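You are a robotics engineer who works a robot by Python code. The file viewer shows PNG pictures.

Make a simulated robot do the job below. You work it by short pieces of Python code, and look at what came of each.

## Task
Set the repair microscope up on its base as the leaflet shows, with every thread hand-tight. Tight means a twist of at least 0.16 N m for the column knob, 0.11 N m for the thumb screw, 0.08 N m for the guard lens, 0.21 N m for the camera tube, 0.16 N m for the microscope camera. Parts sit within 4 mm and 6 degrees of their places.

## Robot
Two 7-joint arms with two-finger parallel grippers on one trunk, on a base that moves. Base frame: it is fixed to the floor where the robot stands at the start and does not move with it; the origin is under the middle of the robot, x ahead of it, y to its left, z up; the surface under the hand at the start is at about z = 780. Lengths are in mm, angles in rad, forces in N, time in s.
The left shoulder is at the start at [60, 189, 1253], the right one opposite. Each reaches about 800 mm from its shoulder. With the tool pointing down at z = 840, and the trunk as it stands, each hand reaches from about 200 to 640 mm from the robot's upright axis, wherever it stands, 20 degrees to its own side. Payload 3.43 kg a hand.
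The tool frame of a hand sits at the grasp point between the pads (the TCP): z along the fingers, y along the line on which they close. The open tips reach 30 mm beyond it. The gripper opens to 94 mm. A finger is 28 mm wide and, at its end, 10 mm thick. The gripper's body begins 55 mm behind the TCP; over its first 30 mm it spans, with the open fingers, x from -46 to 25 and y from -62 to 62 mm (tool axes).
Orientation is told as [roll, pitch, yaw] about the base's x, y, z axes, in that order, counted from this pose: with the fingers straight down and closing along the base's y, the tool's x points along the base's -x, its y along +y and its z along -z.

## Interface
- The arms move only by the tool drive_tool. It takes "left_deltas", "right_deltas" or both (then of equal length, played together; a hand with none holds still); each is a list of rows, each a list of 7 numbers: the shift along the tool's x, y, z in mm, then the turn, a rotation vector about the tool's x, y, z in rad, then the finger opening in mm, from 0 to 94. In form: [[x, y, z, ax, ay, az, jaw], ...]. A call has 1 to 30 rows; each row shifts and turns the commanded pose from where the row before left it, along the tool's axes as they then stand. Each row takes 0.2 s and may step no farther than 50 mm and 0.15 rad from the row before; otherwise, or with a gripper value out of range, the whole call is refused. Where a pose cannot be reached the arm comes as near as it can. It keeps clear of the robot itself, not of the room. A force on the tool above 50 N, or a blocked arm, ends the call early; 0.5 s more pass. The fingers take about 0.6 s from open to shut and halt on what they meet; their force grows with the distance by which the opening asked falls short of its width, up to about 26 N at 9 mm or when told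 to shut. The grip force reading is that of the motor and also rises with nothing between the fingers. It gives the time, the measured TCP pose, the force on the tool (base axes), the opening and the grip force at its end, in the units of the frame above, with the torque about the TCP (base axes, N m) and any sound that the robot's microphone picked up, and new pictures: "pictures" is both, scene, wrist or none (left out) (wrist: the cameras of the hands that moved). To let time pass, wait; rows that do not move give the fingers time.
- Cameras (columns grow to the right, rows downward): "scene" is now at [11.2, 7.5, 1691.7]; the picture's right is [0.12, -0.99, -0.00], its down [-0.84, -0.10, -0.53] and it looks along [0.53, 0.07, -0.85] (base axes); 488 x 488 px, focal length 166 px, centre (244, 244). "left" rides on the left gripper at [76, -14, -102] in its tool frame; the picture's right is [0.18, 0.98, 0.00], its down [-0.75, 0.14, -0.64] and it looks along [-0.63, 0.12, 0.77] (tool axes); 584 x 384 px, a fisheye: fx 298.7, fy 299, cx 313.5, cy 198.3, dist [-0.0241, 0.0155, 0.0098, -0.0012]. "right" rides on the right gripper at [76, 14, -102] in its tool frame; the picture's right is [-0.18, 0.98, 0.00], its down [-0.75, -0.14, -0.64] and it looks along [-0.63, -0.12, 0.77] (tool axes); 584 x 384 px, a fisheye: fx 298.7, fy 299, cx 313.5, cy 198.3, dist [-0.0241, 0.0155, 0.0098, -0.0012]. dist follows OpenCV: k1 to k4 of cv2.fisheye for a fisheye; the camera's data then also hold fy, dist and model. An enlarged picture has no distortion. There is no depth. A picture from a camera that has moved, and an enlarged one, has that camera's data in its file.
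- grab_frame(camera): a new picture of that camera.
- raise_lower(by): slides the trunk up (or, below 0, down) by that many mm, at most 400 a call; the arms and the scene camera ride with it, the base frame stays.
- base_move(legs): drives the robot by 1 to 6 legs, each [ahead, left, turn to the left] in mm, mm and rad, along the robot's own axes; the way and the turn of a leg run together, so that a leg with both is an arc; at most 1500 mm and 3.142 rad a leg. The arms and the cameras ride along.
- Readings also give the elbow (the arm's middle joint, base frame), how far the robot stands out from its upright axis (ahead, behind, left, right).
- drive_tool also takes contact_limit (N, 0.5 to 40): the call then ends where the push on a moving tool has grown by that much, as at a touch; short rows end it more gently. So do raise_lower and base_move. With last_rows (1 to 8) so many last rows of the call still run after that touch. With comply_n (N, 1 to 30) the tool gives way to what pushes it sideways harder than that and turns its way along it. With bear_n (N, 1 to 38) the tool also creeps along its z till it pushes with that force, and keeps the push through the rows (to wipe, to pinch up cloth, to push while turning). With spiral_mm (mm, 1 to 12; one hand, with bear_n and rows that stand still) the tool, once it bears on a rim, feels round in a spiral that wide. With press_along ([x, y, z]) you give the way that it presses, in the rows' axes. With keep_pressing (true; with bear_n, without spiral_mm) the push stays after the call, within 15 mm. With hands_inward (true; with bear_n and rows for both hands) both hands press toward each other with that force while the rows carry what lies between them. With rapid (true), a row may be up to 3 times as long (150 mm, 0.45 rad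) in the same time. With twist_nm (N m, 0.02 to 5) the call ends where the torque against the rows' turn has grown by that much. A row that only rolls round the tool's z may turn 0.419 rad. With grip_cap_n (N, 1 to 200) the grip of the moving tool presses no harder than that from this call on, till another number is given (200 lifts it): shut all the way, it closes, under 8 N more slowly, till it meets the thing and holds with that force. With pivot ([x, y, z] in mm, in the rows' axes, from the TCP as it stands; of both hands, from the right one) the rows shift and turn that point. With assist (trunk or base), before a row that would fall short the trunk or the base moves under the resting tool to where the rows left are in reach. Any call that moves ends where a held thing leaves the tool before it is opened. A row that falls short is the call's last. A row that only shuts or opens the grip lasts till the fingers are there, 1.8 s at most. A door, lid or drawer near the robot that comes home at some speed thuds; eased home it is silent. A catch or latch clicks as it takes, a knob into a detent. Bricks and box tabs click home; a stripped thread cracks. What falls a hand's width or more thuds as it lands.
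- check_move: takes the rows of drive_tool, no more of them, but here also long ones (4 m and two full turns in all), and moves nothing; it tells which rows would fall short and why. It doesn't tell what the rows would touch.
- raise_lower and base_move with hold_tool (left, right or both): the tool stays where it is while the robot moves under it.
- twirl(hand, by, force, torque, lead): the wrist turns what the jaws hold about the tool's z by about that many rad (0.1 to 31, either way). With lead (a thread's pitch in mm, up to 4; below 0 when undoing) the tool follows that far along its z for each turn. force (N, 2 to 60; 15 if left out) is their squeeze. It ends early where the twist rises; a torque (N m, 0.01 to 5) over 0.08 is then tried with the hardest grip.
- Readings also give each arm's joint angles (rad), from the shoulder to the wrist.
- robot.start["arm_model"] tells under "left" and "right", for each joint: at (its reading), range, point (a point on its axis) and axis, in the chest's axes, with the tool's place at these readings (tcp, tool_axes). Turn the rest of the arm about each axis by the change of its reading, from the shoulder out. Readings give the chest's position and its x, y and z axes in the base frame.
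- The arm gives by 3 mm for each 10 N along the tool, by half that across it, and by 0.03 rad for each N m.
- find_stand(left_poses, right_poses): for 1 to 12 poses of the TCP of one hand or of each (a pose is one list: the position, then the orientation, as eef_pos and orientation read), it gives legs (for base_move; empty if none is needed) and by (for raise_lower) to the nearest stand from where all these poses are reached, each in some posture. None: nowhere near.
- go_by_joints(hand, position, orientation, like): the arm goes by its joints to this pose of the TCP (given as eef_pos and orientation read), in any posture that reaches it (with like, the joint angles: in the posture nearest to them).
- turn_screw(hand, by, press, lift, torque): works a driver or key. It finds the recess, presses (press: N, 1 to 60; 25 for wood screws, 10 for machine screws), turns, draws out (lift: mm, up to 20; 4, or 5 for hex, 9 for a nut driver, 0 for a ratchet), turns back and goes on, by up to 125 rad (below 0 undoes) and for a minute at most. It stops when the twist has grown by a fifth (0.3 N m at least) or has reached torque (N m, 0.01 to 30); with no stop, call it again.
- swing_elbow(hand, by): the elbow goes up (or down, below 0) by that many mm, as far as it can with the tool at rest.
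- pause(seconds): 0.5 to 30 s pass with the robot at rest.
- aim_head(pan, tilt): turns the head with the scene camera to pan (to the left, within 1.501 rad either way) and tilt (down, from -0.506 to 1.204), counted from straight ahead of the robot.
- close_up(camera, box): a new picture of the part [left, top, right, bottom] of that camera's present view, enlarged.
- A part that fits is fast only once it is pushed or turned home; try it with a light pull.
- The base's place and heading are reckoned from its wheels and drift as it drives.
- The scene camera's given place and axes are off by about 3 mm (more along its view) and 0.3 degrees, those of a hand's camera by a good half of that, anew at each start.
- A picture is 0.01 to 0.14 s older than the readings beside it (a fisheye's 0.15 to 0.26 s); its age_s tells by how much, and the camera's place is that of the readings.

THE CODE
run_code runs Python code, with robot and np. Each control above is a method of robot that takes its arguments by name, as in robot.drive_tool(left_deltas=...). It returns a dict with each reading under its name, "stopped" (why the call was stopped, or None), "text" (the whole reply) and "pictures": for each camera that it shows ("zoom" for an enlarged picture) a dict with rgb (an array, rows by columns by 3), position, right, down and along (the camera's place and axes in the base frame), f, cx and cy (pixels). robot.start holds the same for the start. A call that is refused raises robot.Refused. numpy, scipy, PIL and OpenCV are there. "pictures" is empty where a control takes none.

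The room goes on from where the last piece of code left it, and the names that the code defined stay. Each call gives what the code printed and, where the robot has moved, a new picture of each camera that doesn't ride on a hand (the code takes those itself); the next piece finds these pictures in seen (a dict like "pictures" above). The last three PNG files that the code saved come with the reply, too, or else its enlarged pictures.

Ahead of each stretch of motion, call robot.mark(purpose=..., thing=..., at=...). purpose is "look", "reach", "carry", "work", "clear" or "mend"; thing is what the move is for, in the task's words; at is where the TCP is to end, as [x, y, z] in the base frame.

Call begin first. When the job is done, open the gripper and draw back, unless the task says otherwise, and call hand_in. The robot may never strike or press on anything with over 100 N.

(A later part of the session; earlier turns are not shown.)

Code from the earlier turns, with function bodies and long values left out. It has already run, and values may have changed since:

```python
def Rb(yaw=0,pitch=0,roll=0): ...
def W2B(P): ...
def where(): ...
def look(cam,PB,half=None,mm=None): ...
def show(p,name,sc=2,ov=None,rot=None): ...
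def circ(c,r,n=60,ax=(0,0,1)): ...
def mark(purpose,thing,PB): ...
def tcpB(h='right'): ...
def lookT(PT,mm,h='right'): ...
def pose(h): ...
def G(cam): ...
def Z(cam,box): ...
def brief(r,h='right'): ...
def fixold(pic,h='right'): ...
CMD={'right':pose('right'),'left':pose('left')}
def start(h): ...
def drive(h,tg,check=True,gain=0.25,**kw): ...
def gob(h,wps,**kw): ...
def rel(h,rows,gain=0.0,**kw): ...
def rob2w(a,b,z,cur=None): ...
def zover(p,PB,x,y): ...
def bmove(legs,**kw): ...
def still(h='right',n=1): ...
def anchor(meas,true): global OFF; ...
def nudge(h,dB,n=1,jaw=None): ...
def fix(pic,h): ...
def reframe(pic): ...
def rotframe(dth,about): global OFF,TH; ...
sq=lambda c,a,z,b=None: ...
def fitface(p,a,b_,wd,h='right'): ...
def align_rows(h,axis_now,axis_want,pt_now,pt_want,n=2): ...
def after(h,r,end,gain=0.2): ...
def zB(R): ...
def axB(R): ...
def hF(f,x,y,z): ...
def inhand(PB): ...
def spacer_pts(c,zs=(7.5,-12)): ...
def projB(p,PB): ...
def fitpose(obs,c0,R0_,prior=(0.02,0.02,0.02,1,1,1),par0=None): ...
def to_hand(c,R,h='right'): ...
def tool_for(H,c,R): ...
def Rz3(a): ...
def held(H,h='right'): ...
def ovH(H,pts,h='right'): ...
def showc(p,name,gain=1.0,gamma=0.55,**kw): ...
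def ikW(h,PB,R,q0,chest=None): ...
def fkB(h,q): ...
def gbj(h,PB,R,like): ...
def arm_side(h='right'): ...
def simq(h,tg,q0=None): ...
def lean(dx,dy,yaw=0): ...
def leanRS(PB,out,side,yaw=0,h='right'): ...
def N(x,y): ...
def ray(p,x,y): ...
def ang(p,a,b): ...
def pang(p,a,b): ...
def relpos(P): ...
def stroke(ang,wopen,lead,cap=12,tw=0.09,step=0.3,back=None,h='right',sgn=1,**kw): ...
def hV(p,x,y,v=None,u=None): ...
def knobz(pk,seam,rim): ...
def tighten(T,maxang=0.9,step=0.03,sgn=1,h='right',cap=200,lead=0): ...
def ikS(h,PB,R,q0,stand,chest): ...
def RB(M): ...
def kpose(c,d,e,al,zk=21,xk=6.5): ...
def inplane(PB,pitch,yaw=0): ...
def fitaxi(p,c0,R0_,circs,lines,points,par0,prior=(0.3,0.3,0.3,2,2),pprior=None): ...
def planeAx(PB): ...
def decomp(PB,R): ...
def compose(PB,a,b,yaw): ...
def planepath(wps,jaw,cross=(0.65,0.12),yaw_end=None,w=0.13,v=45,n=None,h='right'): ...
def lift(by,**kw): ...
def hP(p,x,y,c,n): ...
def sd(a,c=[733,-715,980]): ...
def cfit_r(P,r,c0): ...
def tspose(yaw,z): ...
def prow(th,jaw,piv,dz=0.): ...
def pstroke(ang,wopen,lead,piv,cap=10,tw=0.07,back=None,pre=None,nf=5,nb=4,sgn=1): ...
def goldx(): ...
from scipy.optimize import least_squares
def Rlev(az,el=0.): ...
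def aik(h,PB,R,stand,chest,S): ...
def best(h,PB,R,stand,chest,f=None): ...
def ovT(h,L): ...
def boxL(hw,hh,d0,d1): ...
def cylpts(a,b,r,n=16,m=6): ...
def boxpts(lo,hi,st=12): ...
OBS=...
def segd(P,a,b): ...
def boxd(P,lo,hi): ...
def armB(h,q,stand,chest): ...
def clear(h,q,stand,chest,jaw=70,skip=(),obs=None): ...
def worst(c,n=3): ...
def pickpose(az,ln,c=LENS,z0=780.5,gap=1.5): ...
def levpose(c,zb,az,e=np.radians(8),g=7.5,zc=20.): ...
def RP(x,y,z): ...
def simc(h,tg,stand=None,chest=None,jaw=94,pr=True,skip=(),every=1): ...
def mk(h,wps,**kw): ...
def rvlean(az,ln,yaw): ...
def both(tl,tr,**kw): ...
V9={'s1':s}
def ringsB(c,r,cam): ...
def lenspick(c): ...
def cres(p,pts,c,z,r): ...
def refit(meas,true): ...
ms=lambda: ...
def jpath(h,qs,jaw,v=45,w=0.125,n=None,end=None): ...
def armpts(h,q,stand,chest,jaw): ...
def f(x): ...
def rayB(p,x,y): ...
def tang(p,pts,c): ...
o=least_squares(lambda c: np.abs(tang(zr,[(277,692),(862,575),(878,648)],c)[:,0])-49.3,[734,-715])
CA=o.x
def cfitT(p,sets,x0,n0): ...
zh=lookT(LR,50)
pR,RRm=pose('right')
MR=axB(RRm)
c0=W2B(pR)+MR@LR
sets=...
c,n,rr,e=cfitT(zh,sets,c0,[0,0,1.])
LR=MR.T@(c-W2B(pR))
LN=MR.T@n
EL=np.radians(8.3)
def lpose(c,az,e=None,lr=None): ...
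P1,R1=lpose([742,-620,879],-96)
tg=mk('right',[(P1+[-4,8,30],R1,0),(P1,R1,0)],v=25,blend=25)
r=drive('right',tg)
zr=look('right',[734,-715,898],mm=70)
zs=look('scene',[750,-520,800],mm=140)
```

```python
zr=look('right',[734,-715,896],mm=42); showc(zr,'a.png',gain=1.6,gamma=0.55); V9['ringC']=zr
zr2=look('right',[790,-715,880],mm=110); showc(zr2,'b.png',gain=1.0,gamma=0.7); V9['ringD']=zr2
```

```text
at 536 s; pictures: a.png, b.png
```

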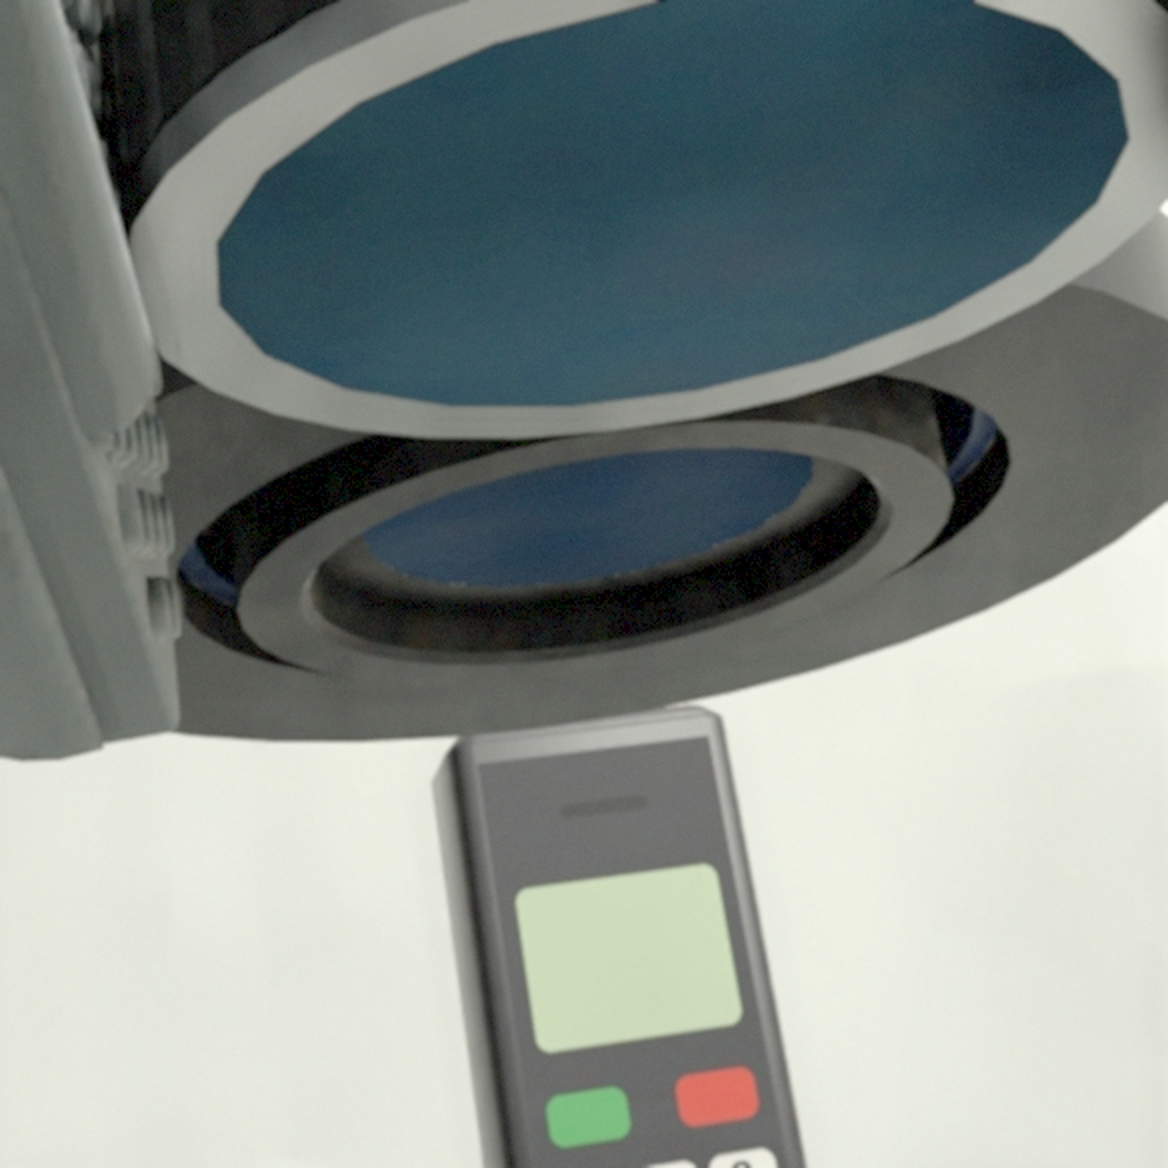

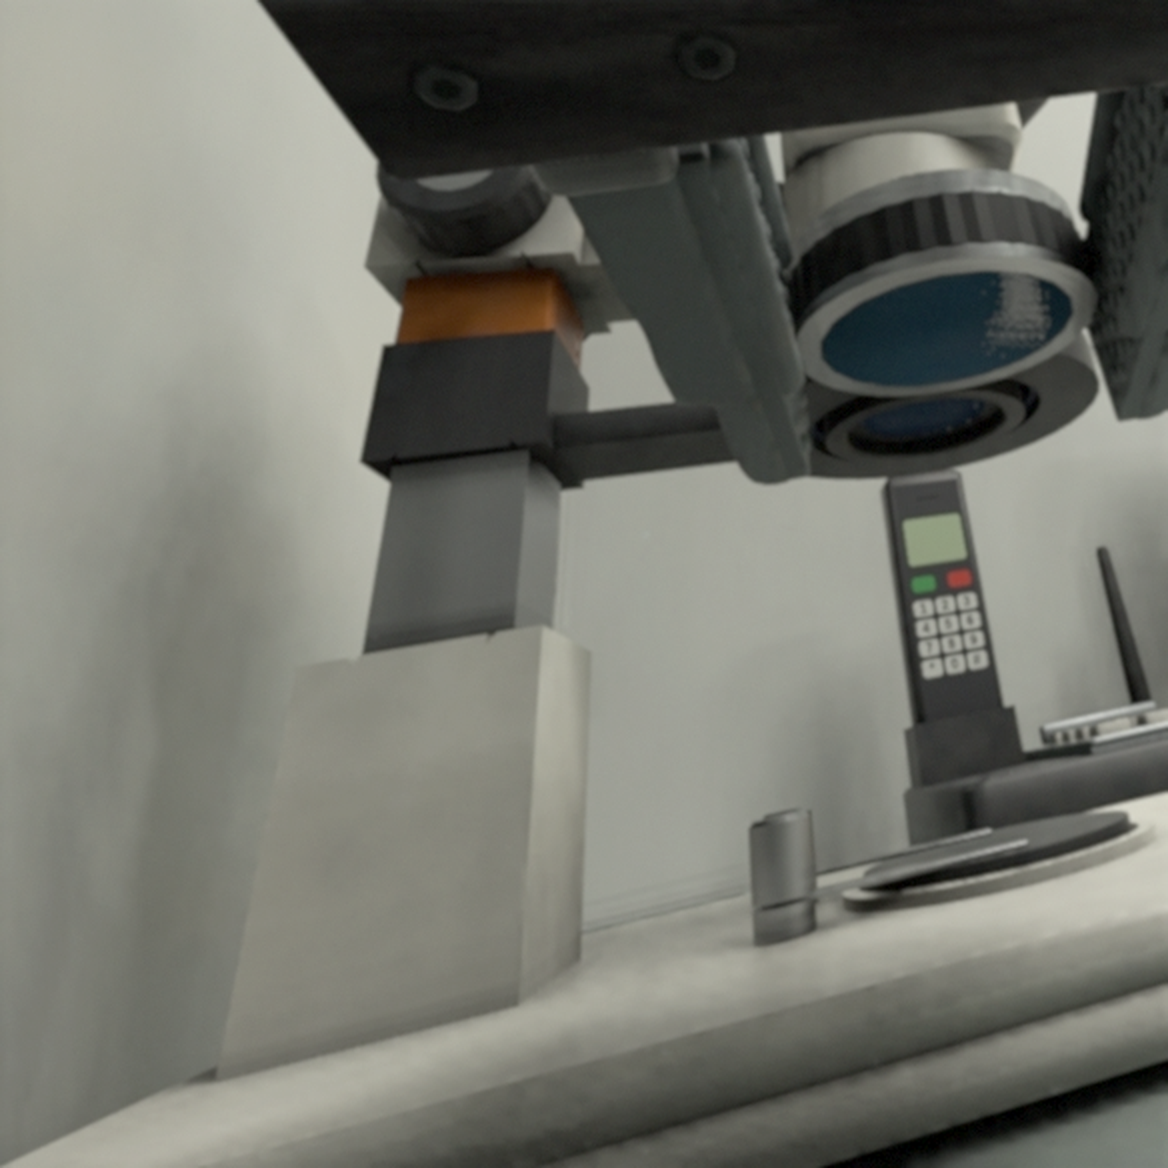

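```python
sets=[([(237,608),(270,553),(350,503),(500,451),(640,427),(760,421),(880,437),(940,470),(954,505),(925,555),(265,655)],0,27.55),([(301,603),(480,664),(650,645),(820,590),(890,510),(760,447),(600,456),(420,503)],0,None)]
cb,nb,rr,e=cfitT(zr,sets,[734,-715,896],[0,0,1.]); print(cb,nb,rr,e)
pR,RRm=pose('right'); MR=axB(RRm); print('lens bottom',W2B(pR)+MR@LR,'axis',MR@LN,'cam',W2B(zr['position']),'cmd',W2B(CMD['right'][0]),axB(CMD['right'][1])@LN)
for x_,y_ in [(500,1066),(1100,925),(700,1098),(1100,997),(800,1125),(1100,1050)]: print((x_,y_),hV(zr2,x_,y_,v=-632))
print('plate',hV(zr2,1128,822,v=-715),hV(zr2,1155,829,v=-715))
```

```text
[ 733.79 -714.41  894.57] [-0.02 -0.01  1.  ] [22.68] 0.22705731848664468
lens bottom [ 741.57 -620.9   879.85] axis [-0.  0.  1.] cam [ 768.38 -487.88  819.07] cmd [ 744.06 -597.79  878.62] [-0.  0.  1.]
(500, 1066) [ 809.13 -632.    797.82]
(1100, 925) [ 734.36 -632.    796.06]
(700, 1098) [ 786.54 -632.    790.18]
(1100, 997) [ 736.35 -632.    789.01]
(800, 1125) [ 775.21 -632.    785.38]
(1100, 1050) [ 737.73 -632.    784.13]
plate [ 703.5  -715.    798.98] [ 697.74 -715.    796.56]
at 536 s; pictures: none, as the robot has not moved
```

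```python
CB=cb.copy()
def lens_now():
    p,R=pose('right'); return W2B(p)+axB(R)@LR
def lens_cmd():
    p,R=CMD['right']; return W2B(p)+axB(R)@LR
off=lens_cmd()-lens_now(); print('cmd-meas',off)
P2,R2=lpose(np.r_[CB[:2]+[8,56],CB[2]-21.7]+off*[0.5,0.5,1],-101)
P1b=W2B(CMD['right'][0]); P1b=P1b+(P2-P1b)*[0.3,0.3,1]
tg=mk('right',[(P1b,CMD['right'][1],0),(P2,R2,0)],v=8,blend=6); Q=simc('right',[(a,b,52) for a,b,c in tg],every=3)
r=drive('right',tg,contact_limit=3,gain=0); brief(r)
print('lens',lens_now(),lens_cmd())
zr=look('right',CB,mm=62); showc(zr,'a.png',gain=1.4,gamma=0.55,ov=[circ(CB,27.55),circ(lens_now(),26)]); V9['ringE']=zr
```

```text
cmd-meas [ 0.23  0.49 -0.47]
0 [ 744. -601.  877.] [ 0.22  1.56  0.82  0.82  1.45 -1.43  0.06] [0.1] [('table', 5, 'cam'), ('ring', 40, 't2')]
3 [ 745. -621.  872.] [ 0.29  1.61  0.77  0.77  1.43 -1.43  0.01] [0.1] [('table', 0, 'cam'), ('ring', 26, 't2')]
6 [ 746. -636.  872.] [ 0.33  1.63  0.73  0.75  1.44 -1.42 -0.04] [0.] [('table', 0, 'cam'), ('ring', 20, 't1')]
t=538.4 right B=[ 746.51 -635.42  871.8 ] eul=[   0.63  -81.76 -101.52] F=[ 0.26  0.11 -0.1 ] T=[-0.01 -0.02 -0.02] w=50.7 g=18.0 q=[ 0.33  1.62  0.74  0.76  1.43 -1.42 -0.03] chest=1315.5 stopped=None
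    stops so far : 1
lens [ 741.64 -657.99  872.66] [ 741.91 -658.17  872.4 ]
at 538 s; pictures: scene, a.png
```

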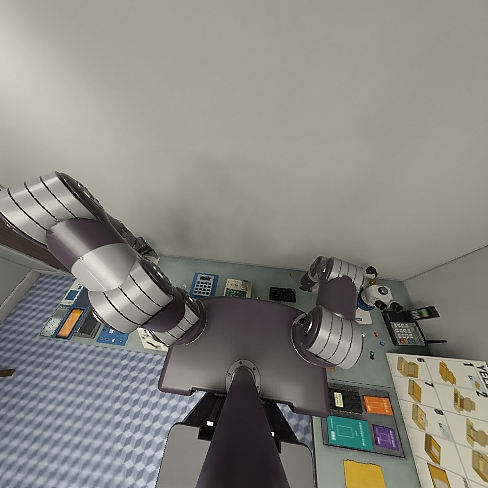

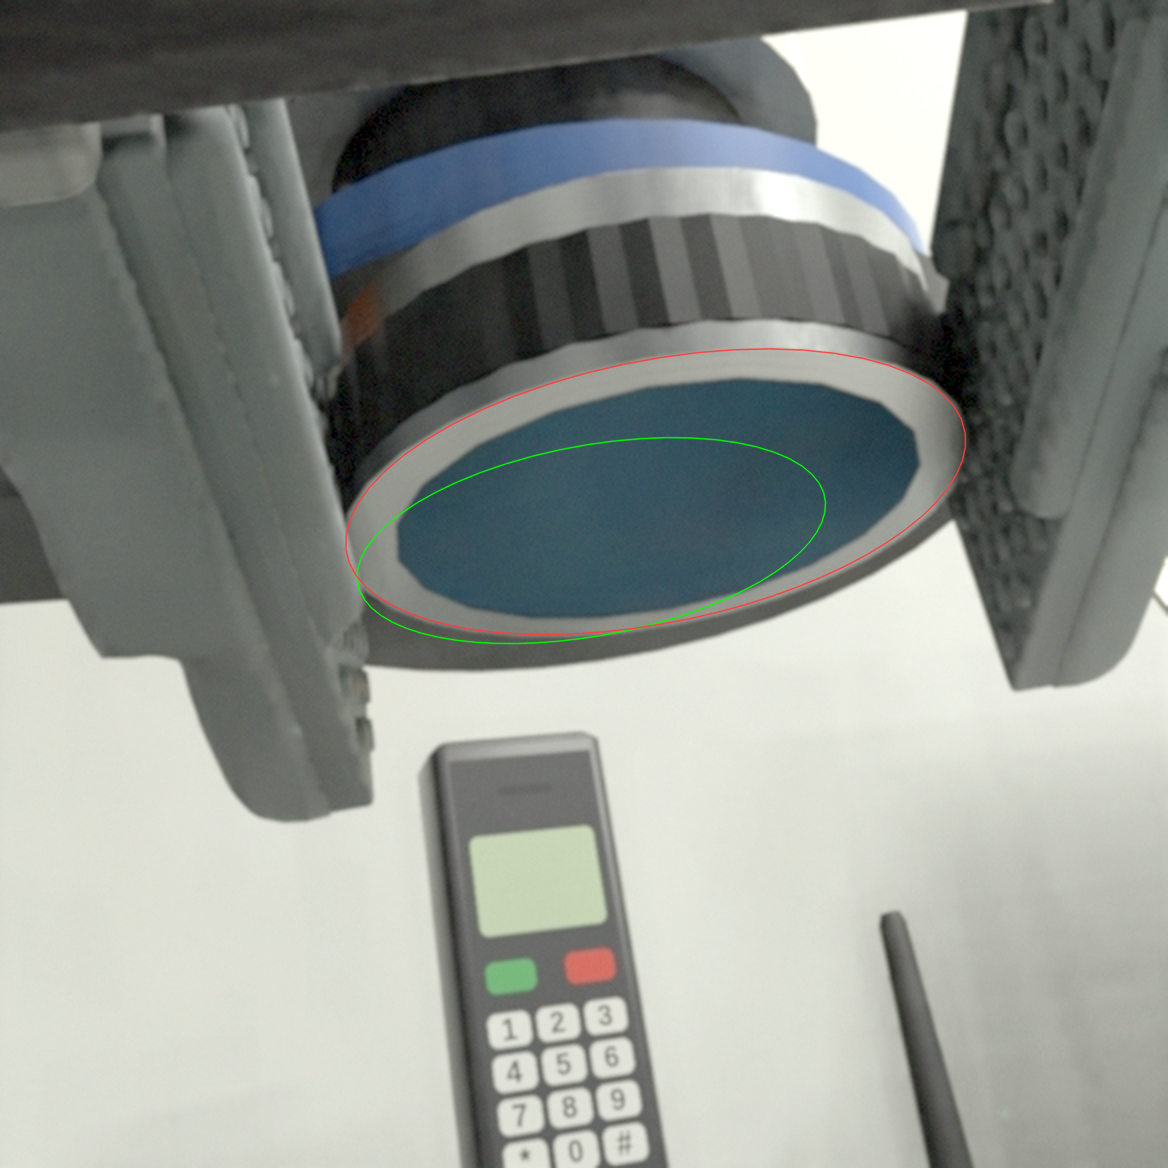

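```python
sets=[([(380,666),(480,671),(620,656),(760,619),(880,565),(945,520)],2.3,49.3),([(320,206),(420,160),(530,130),(640,119),(760,130),(860,170),(920,240)],25.4,45.45),([(336,180),(380,105),(690,66),(740,120)],51.8,27.55)]
c_,n_,rr,e=cfitT(zr,sets,CB,[0,0,1.]); print(c_,n_,e)
showc(zr,'a.png',gain=1.4,gamma=0.55,ov=[circ(CB+[0,0,2.3],49.3),circ(CB+[0,0,25.4],45.45),circ(CB+[0,0,51.8],27.55)])
zr2=look('right',[780,-680,830],mm=110); showc(zr2,'b.png',gain=1.0,gamma=0.7,ov=[[[643,-632,797],[885,-632,797]],[[643,-632,779],[885,-632,779]]])
```

```text
[ 731.98 -715.4   897.85] [-0.   -0.01  1.  ] 0.17695260753512065
at 538 s; pictures: a.png, b.png
```

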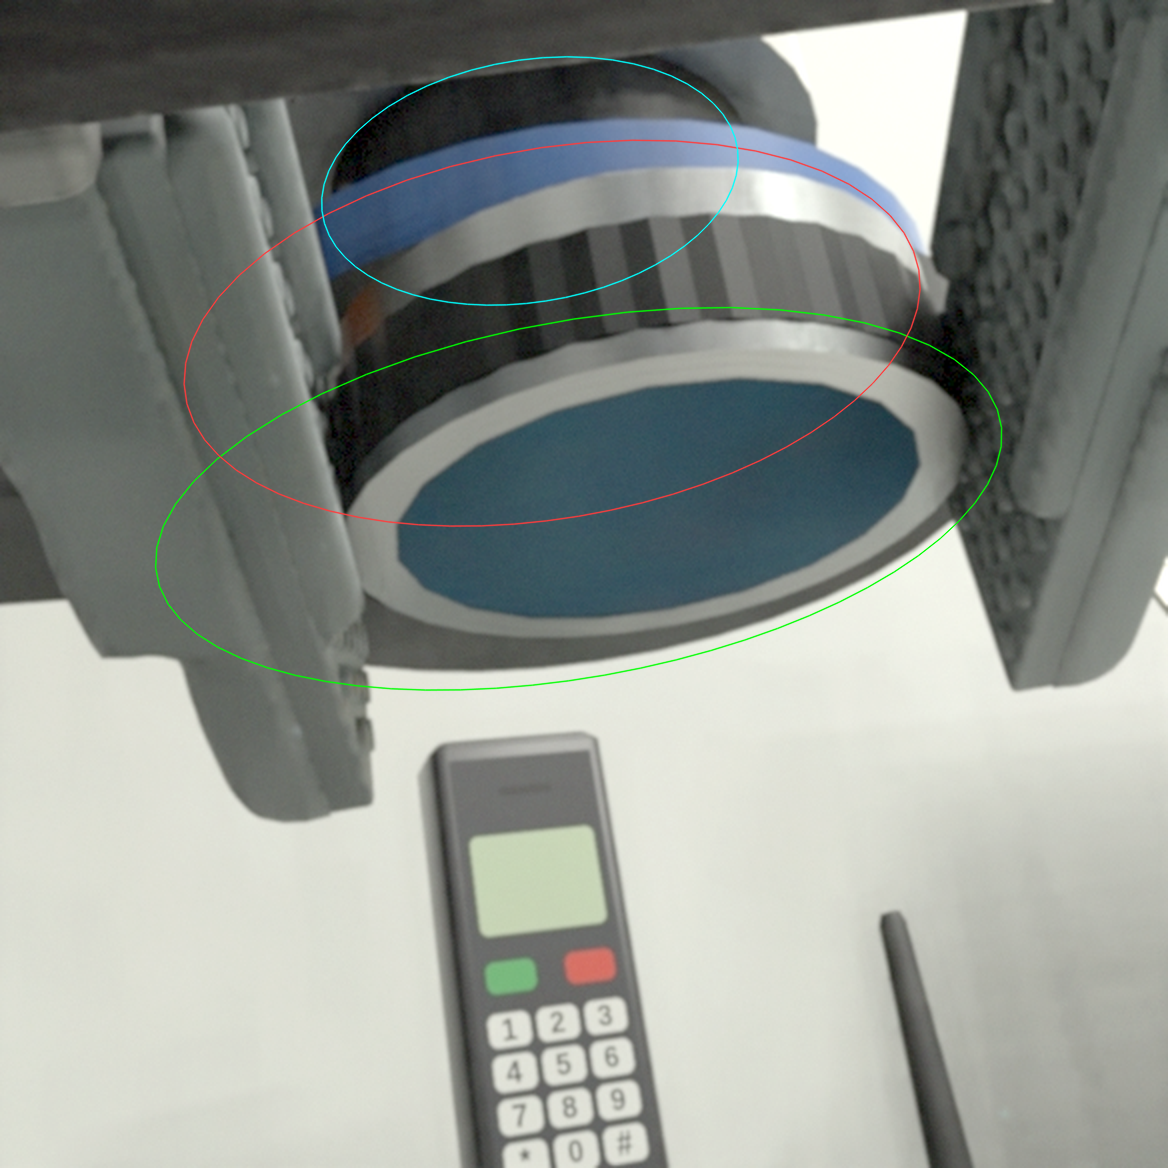

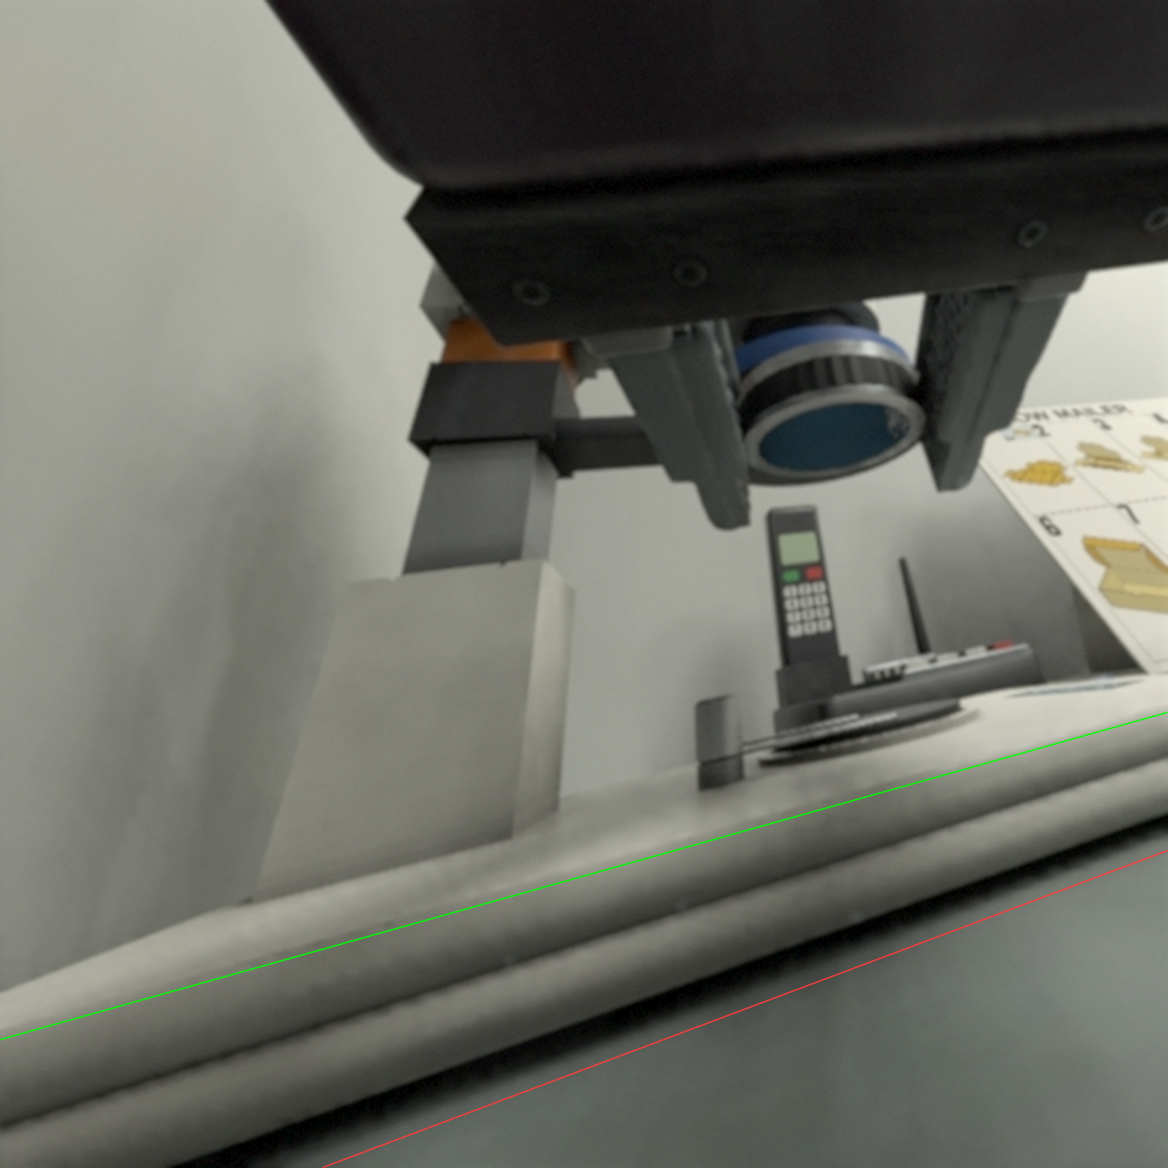

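```python
zC=V9['ringC']
sets=[([(131,250),(160,357),(280,414),(470,439),(700,421),(900,368),(1070,284),(330,57),(200,148)],0,26.0),([(219,270),(345,386),(530,406),(830,356),(1098,196),(1128,135),(357,104)],-0.2,21.8)]
cl_,nl_,_,e=cfitT(zC,sets,[741,-621,880],[0,0,1.]); print('lens in C',cl_,nl_,e,'delta',cb-cl_)
sets=[([(346,540),(380,600),(550,636),(750,608),(900,545),(965,440),(900,372),(760,350),(500,402)],0,26.0),([(398,540),(580,618),(919,460),(740,379),(480,443)],-0.2,21.8),([(700,167),(500,205),(880,222)],16,26)]
cl2,nl2,_,e=cfitT(zr,sets,lens_now(),[0,0,1.]); print('lens in E',cl2,nl2,e,'delta',c_-cl2)
zB_=V9['ringB']
sets=[([(380,643),(480,646),(620,628),(800,578),(920,515),(961,455)],2.3,49.3),([(397,565),(807,505),(700,464),(520,487)],0,27.55)]
print(cfitT(zB_,sets,CB,[0,0,1.]))
for k in ('ringA','ringB','ringC','ringD','ringE'): print(k,W2B(V9[k]['position']))
```

```text
lens in C [ 741.63 -620.06  879.35] [-0.   -0.01  1.  ] 0.2355835920845338 delta [ -7.84 -94.36  15.22]
lens in E [ 741.72 -657.94  872.5 ] [-0.02 -0.01  1.  ] 0.3263219750311129 delta [ -9.74 -57.46  25.34]
(array([ 733.7 , -714.97,  895.18]), array([-0.01,  0.  ,  1.  ]), array([], dtype=float64), np.float64(0.18988173833871744))
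ringA [ 704.01 -440.54  900.38]
ringB [ 768.38 -487.88  819.07]
ringC [ 768.38 -487.88  819.07]
ringD [ 768.38 -487.88  819.07]
ringE [ 780.12 -527.88  811.83]
at 538 s; pictures: none, as the robot has not moved
```

```python
tgt=lens_cmd()+[-8.9,-56.9,2.0]; print(tgt)
P3,R3=lpose(tgt,-110)
tg=mk('right',[(P3,R3,0)],v=8); Q=simc('right',[(a,b,52) for a,b,c in tg],every=4,skip=('ring',))
r=drive('right',tg,contact_limit=3,gain=0); brief(r)
print('lens',lens_now(),lens_cmd())
zr=lookT(LR+12*LN,62); showc(zr,'a.png',gain=1.4,gamma=0.55,ov=[circ(lens_now(),26),circ(lens_now()+[0,0,22],27.55),circ(lens_now()+[0,0,24.3],49.3)]); V9['ringF']=zr
showc(zr,'b.png',gain=2.0,gamma=0.5)
```

```text
[ 733.01 -715.07  874.4 ]
0 [ 746. -640.  872.] [ 0.34  1.63  0.72  0.74  1.44 -1.42 -0.05] [0.1] [('table', 0, 'cam'), ('holder', 51, 'fore')]
4 [ 743. -670.  873.] [ 0.43  1.67  0.65  0.69  1.45 -1.41 -0.13] [0.2] [('table', 1, 'cam'), ('column', 43, 'f1')]
8 [ 741. -694.  874.] [ 0.49  1.72  0.58  0.64  1.46 -1.4  -0.2 ] [0.] [('table', 2, 'cam'), ('column', 29, 'hous2')]
t=541.3 right B=[ 740.07 -694.37  872.7 ] eul=[  -0.11  -81.53 -109.65] F=[ 0.47 -0.18  0.  ] T=[ 0.04 -0.01 -0.03] w=50.7 g=17.6 q=[ 0.49  1.7   0.59  0.66  1.45 -1.4  -0.19] chest=1315.5 stopped=None
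    stops so far : 1
lens [ 732.62 -715.59  873.93] [ 733.01 -715.07  874.4 ]
at 541 s; pictures: scene, a.png, b.png
```

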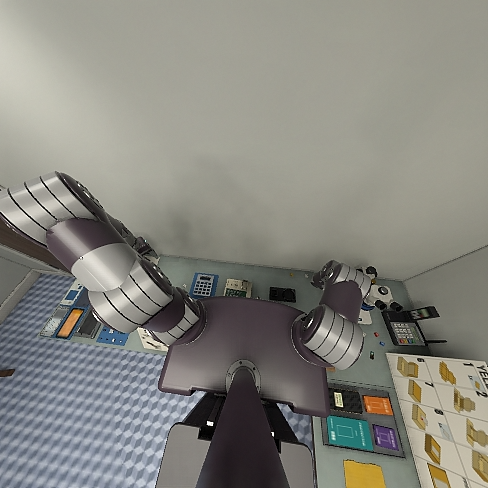

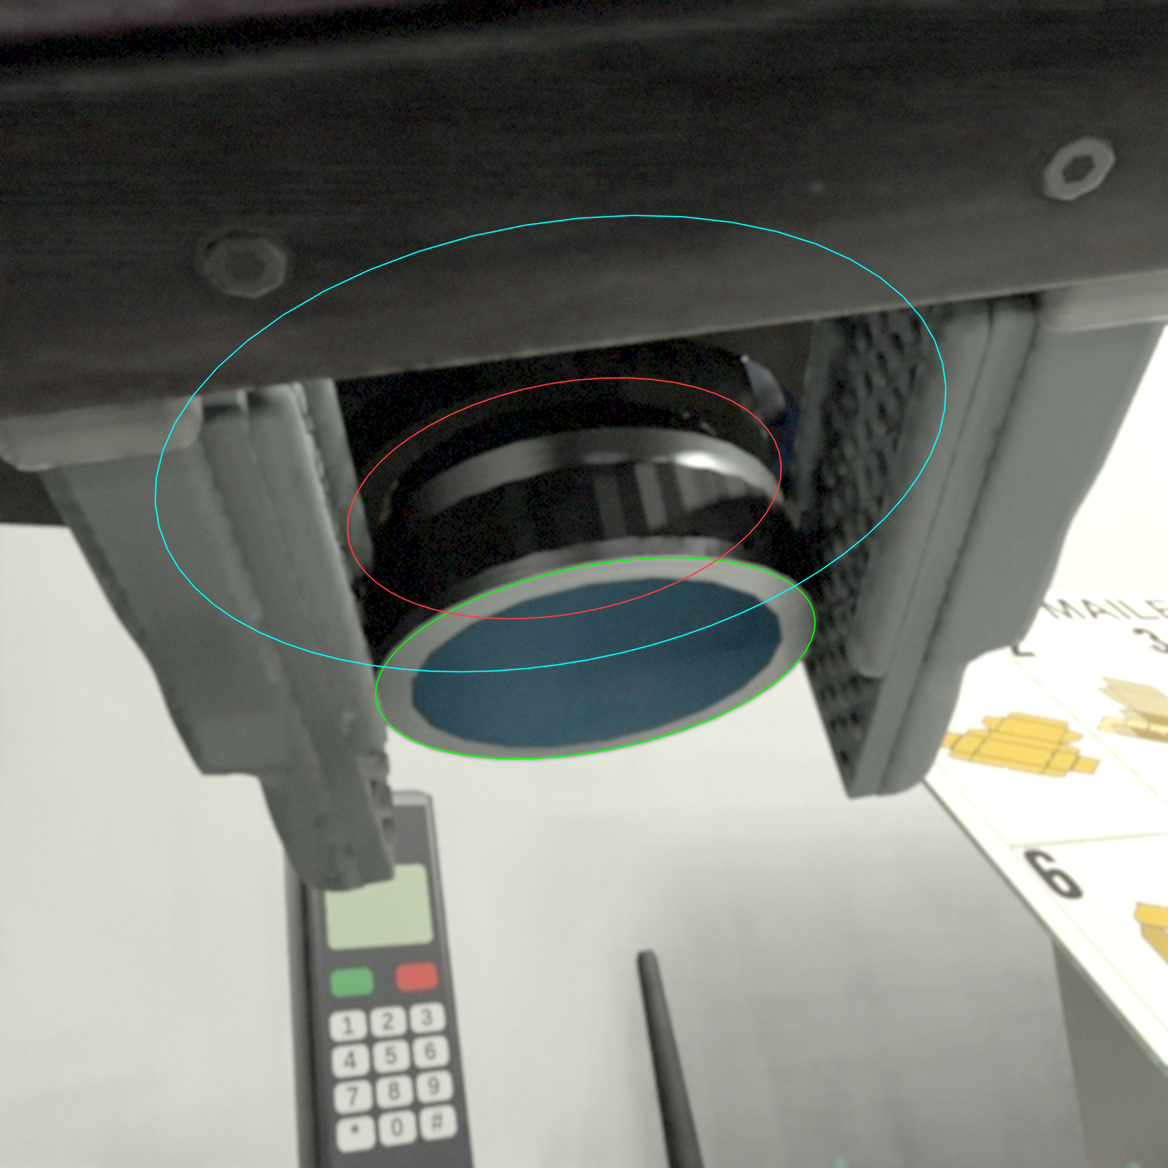

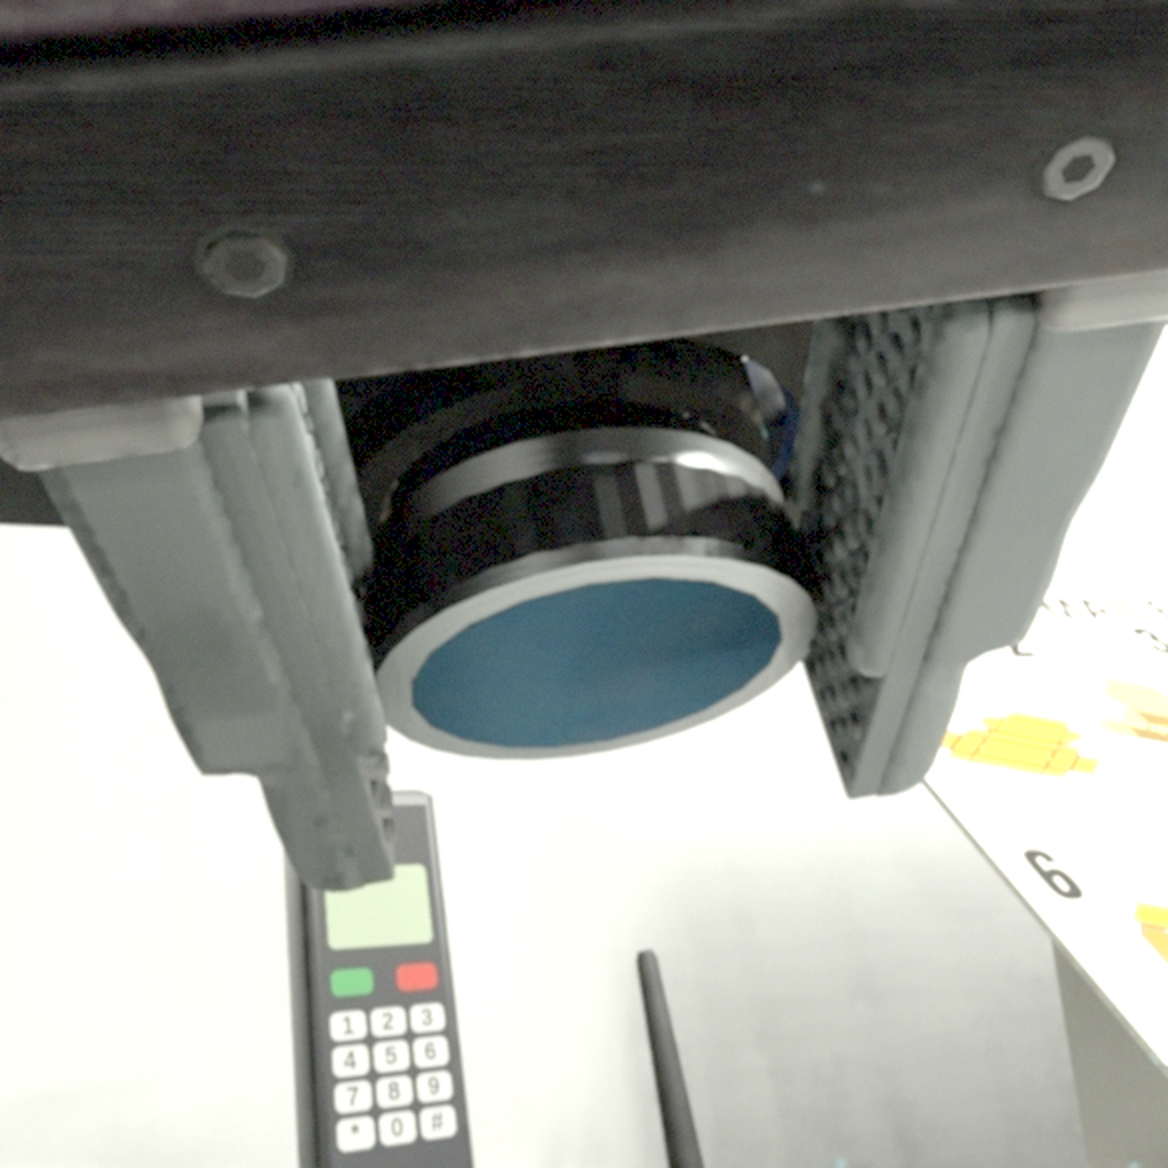

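```python
def lookTavg(PT,mm,n=6,h='right'):
    L=[lookT(PT,mm,h) for _ in range(n)]; p=dict(L[0]); p['rgb']=np.mean([x['rgb'].astype(float) for x in L],0); p['f32']=p['rgb']; p['rgb']=np.clip(p['rgb'],0,255).astype(np.uint8); return p
def boost(p,top=60,gamma=0.7):
    q=dict(p); q['rgb']=(255*np.clip(p.get('f32',p['rgb'])/top,0,1)**gamma).astype(np.uint8); return q
zg=lookTavg(LR+19*LN+[0,0,-12],34); V9['ringG']=zg
show(boost(zg,50),'a.png')
show(boost(zg,50),'b.png',ov=[circ(lens_now()+[0,0,16],26),circ(lens_now()+[0,0,22],27.55),circ(lens_now()+[0,0,22],22.68),circ(lens_now()+[0,0,24.3],32)])
```

```text
at 541 s; pictures: a.png, b.png
```

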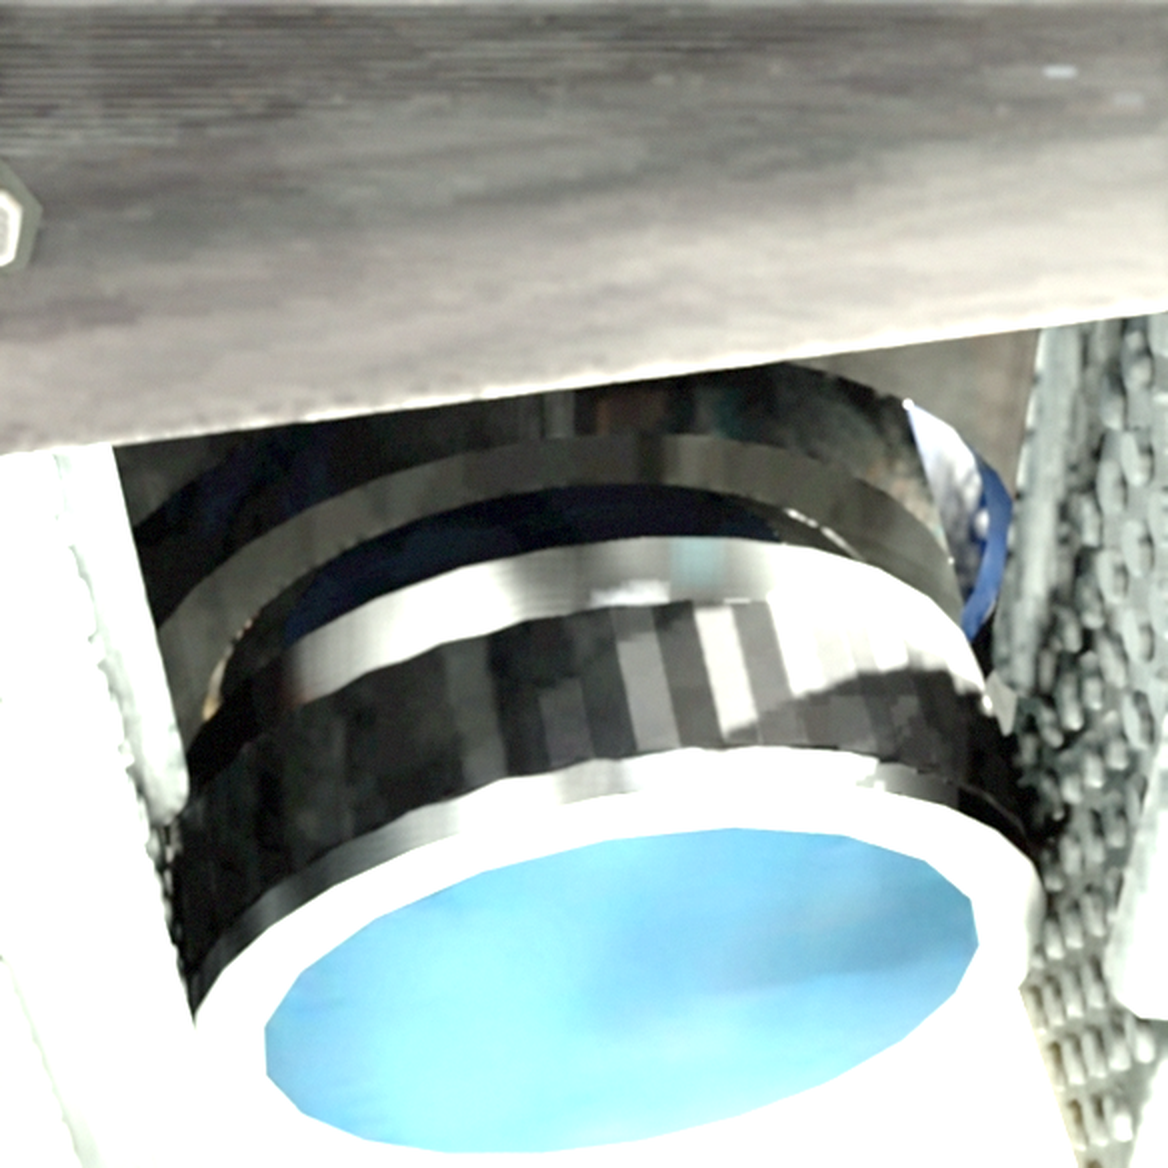

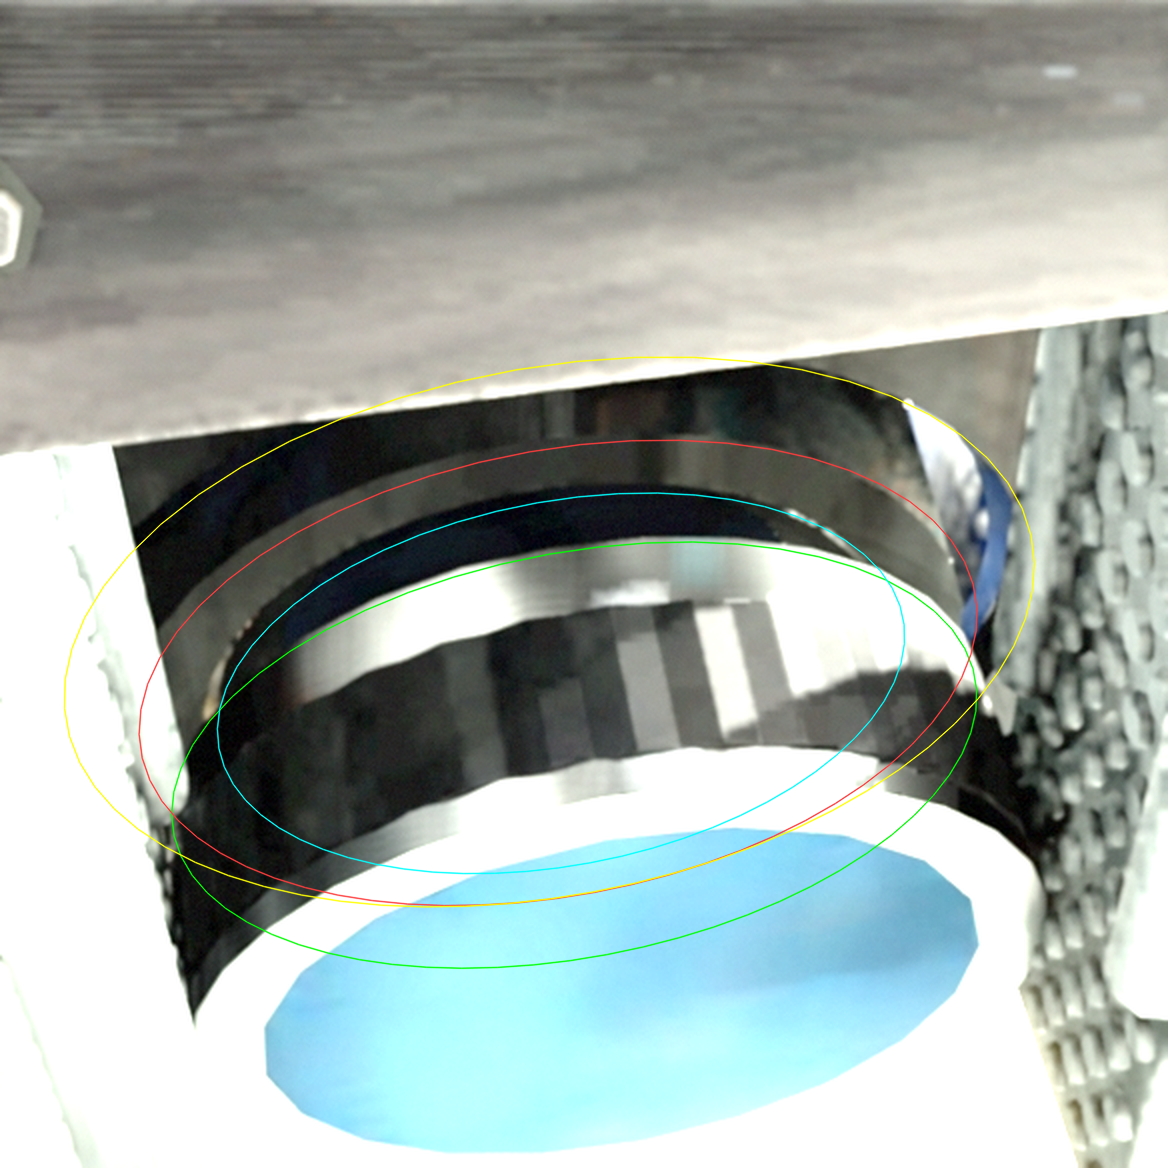

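```python
def cfitV(p,sets,x0,n=np.array([0,0,1.])):
    o_=W2B(p['position']); Ds=[[rayB(p,x,y)[1] for x,y in pts] for pts,_,_ in sets]
    t=np.linspace(0,2*np.pi,2880); e=np.cross(n,[0,1,0.]); e/=np.linalg.norm(e); U=np.outer(np.cos(t),e)+np.outer(np.sin(t),np.cross(n,e))
    def f(x):
        res=[]
        for D,(pts,h,r) in zip(Ds,sets):
            C=x+h*n+r*U-o_
            for d in D:
                i=np.linalg.norm(np.cross(C,d),axis=1).argmin(); nn=np.cross(d,C[(i+1)%2880]-C[i-1]); res.append(C[i]@nn/np.linalg.norm(nn))
        return np.array(res)
    s=least_squares(f,np.array(x0,float),diff_step=1e-4); return s.x,np.abs(s.fun).max()
so=[([(160,628),(230,558),(330,499),(450,456),(620,432),(750,440),(860,475),(930,530),(958,590)],0,27.55),([(203,715),(215,668),(300,575),(400,525),(510,492),(620,483),(720,492),(810,522),(860,560)],0,22.68)]
cb2,e=cfitV(zg,so,lens_now()+[0,0,22]); print(cb2,e)
sl_=[([(300,637),(400,588),(520,553),(650,536),(780,542),(880,568),(950,618)],16,26.0),([(265,1045),(360,1140),(520,1152),(830,1078),(977,935),(925,860),(740,828),(480,876)],-0.2,21.8),([(195,1020),(330,885),(500,823),(700,789),(900,795),(1035,870)],0,26.0)]
cl3,e=cfitV(zg,sl_,lens_now()); print(cl3,e,lens_now())
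print('delta',cb2-cl3)
for dz in (21,22,23,24):
    o=least_squares(lambda c: np.r_[cres(zg,so[0][0],c,cl3[2]+dz,27.55),cres(zg,so[1][0],c,cl3[2]+dz,22.68)],cl3[:2]); print(dz,o.x-cl3[:2],np.sqrt(np.mean(o.fun**2)))
```

```text
[ 733.19 -716.53  897.29] 0.15744508410830133
[ 733.14 -714.46  873.51] 0.24258911362007352 [ 732.62 -715.59  873.93]
delta [ 0.05 -2.06 23.78]
21 [1.63 1.08] 0.32590122281235967
22 [ 1.06 -0.05] 0.23078410433080387
23 [ 0.5  -1.17] 0.14545980979033898
24 [-0.06 -2.3 ] 0.10716843463006424
at 541 s; pictures: none, as the robot has not moved
```

```python
mark('work','guard lens',tcpB('right')+[0,-1.5,6])
rows=nudge('right',[0.3,-1.4,2.0],2,0)+nudge('right',[0,0,8],10,0)
z0=lens_now()[2]
r=rel('right',rows,contact_limit=3); print('lens',lens_now(),'rise',lens_now()[2]-z0)
zg=lookTavg(LR+19*LN+[0,0,-12],34); V9['ringH']=zg
show(boost(zg,50),'a.png')
```

```text
t=543.3 right B=[ 739.66 -697.64  878.7 ] eul=[   1.26  -81.65 -111.14] F=[-0.98 -0.59 -0.2 ] T=[-0.05 -0.09  0.01] w=50.7 g=17.4 q=[ 0.5   1.67  0.61  0.68  1.44 -1.4  -0.18] chest=1314.7 stopped=stopped in row 7 (right hand): the force on the tool changed by as much as was asked; the commanded pose now lies on the row's line, as far along as the tool got
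    stops so far : 1
lens [ 732.08 -719.16  879.86] rise 5.932260756621531
at 543 s; pictures: scene, a.png
```

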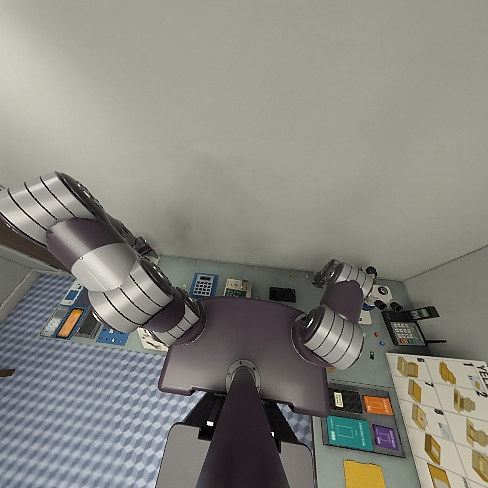

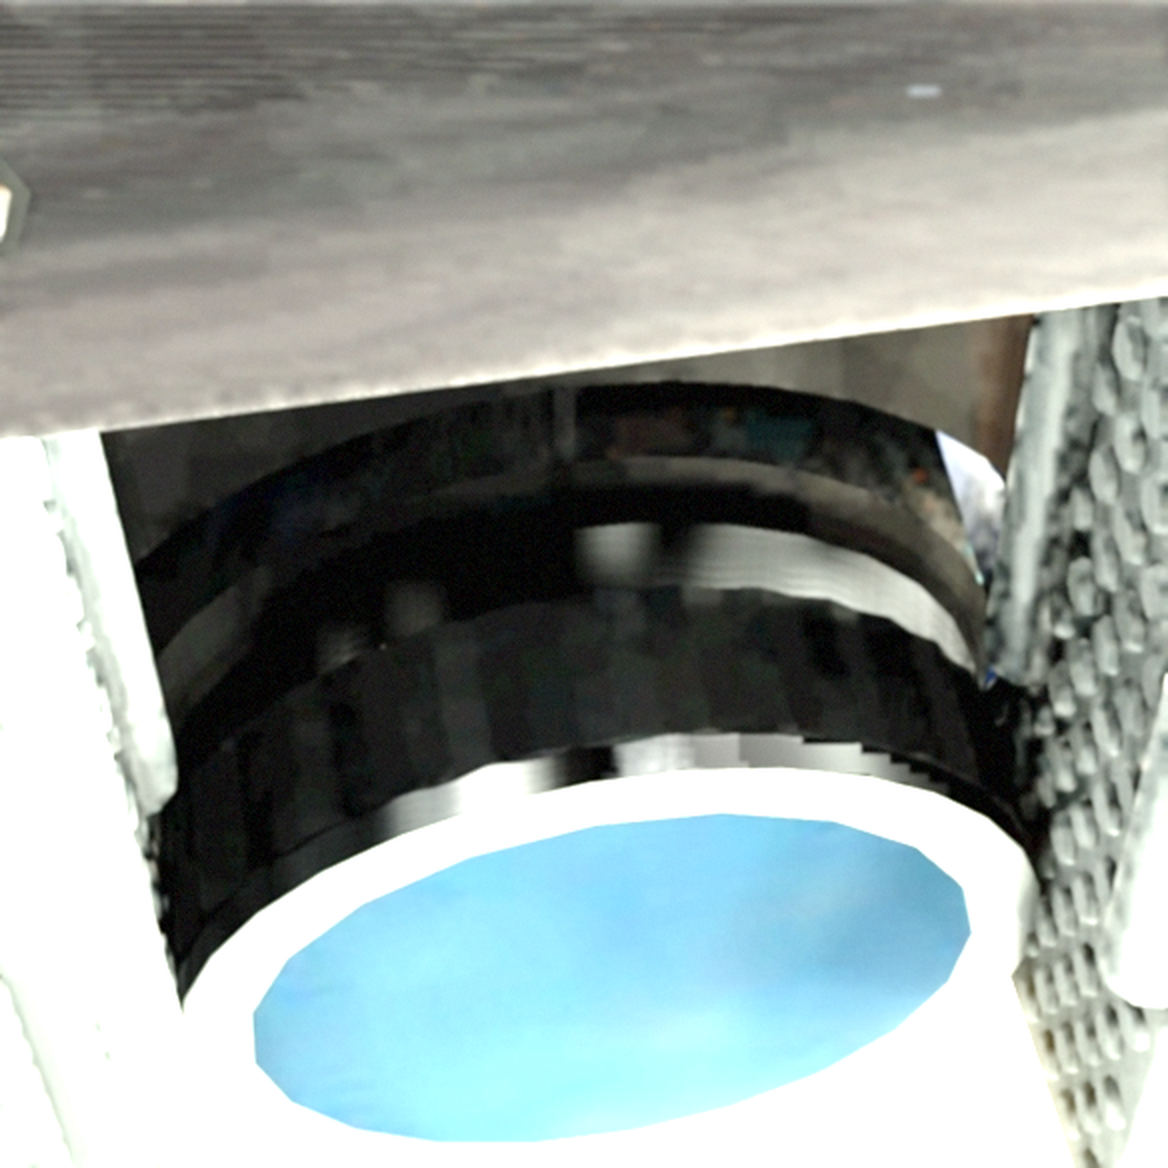

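```python
sl_=[([(600,526),(720,524),(830,545),(930,595)],16,26.0),([(254,1030),(345,1127),(520,1141),(815,1072),(970,928),(917,847),(722,813),(470,859)],-0.2,21.8),([(182,1005),(300,890),(500,806),(700,770),(880,778),(1025,860)],0,26.0)]
cl4,e=cfitV(zg,sl_,lens_now()); print(cl4,e,lens_now())
bo_=[(158,650),(250,577),(400,503),(570,464),(700,457),(820,475),(920,520),(975,580)]; rh=[(140,560),(260,482),(420,416),(600,382),(750,386),(900,418),(990,465)]
M=axB(pose('right')[1]); fw=np.r_[M[:2,2]/np.linalg.norm(M[:2,2])]; lf=np.array([-fw[1],fw[0]])
for dz in (17,18,19,19.5,20,21):
    o=least_squares(lambda c: np.r_[cres(zg,bo_,c,cl4[2]+dz,27.55)],cl4[:2]); d=o.x-cl4[:2]; print(dz,d,'fwd',round(d@fw,2),'left',round(d@lf,2),np.sqrt(np.mean(o.fun**2)))
print(cfitV(zg,[(bo_,0,27.55),(rh,2.3,32)],cl4+[0,0,19])[0]-cl4)
print(cfitT(zg,sl_,cl4,[0,0,1.]), M@LN)
```

```text
[ 732.57 -718.29  879.58] 0.14580782295280398 [ 732.08 -719.16  879.86]
17 [1.37 2.68] fwd -2.99 left 0.38 0.12025553548878208
18 [0.75 1.56] fwd -1.72 left 0.18 0.13024967927513326
19 [0.13 0.44] fwd -0.46 left -0.03 0.19071033039566598
19.5 [-0.18 -0.12] fwd 0.17 left -0.13 0.22988305108962745
20 [-0.49 -0.68] fwd 0.81 left -0.23 0.27216302823343147
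21 [-1.11 -1.8 ] fwd 2.07 left -0.44 0.3626202036451951
[ 0.42  1.15 18.08]
(array([ 732.46, -718.46,  879.65]), array([-0., -0.,  1.]), array([], dtype=float64), np.float64(0.15238072703516506)) [-0.01  0.    1.  ]
at 543 s; pictures: none, as the robot has not moved
```

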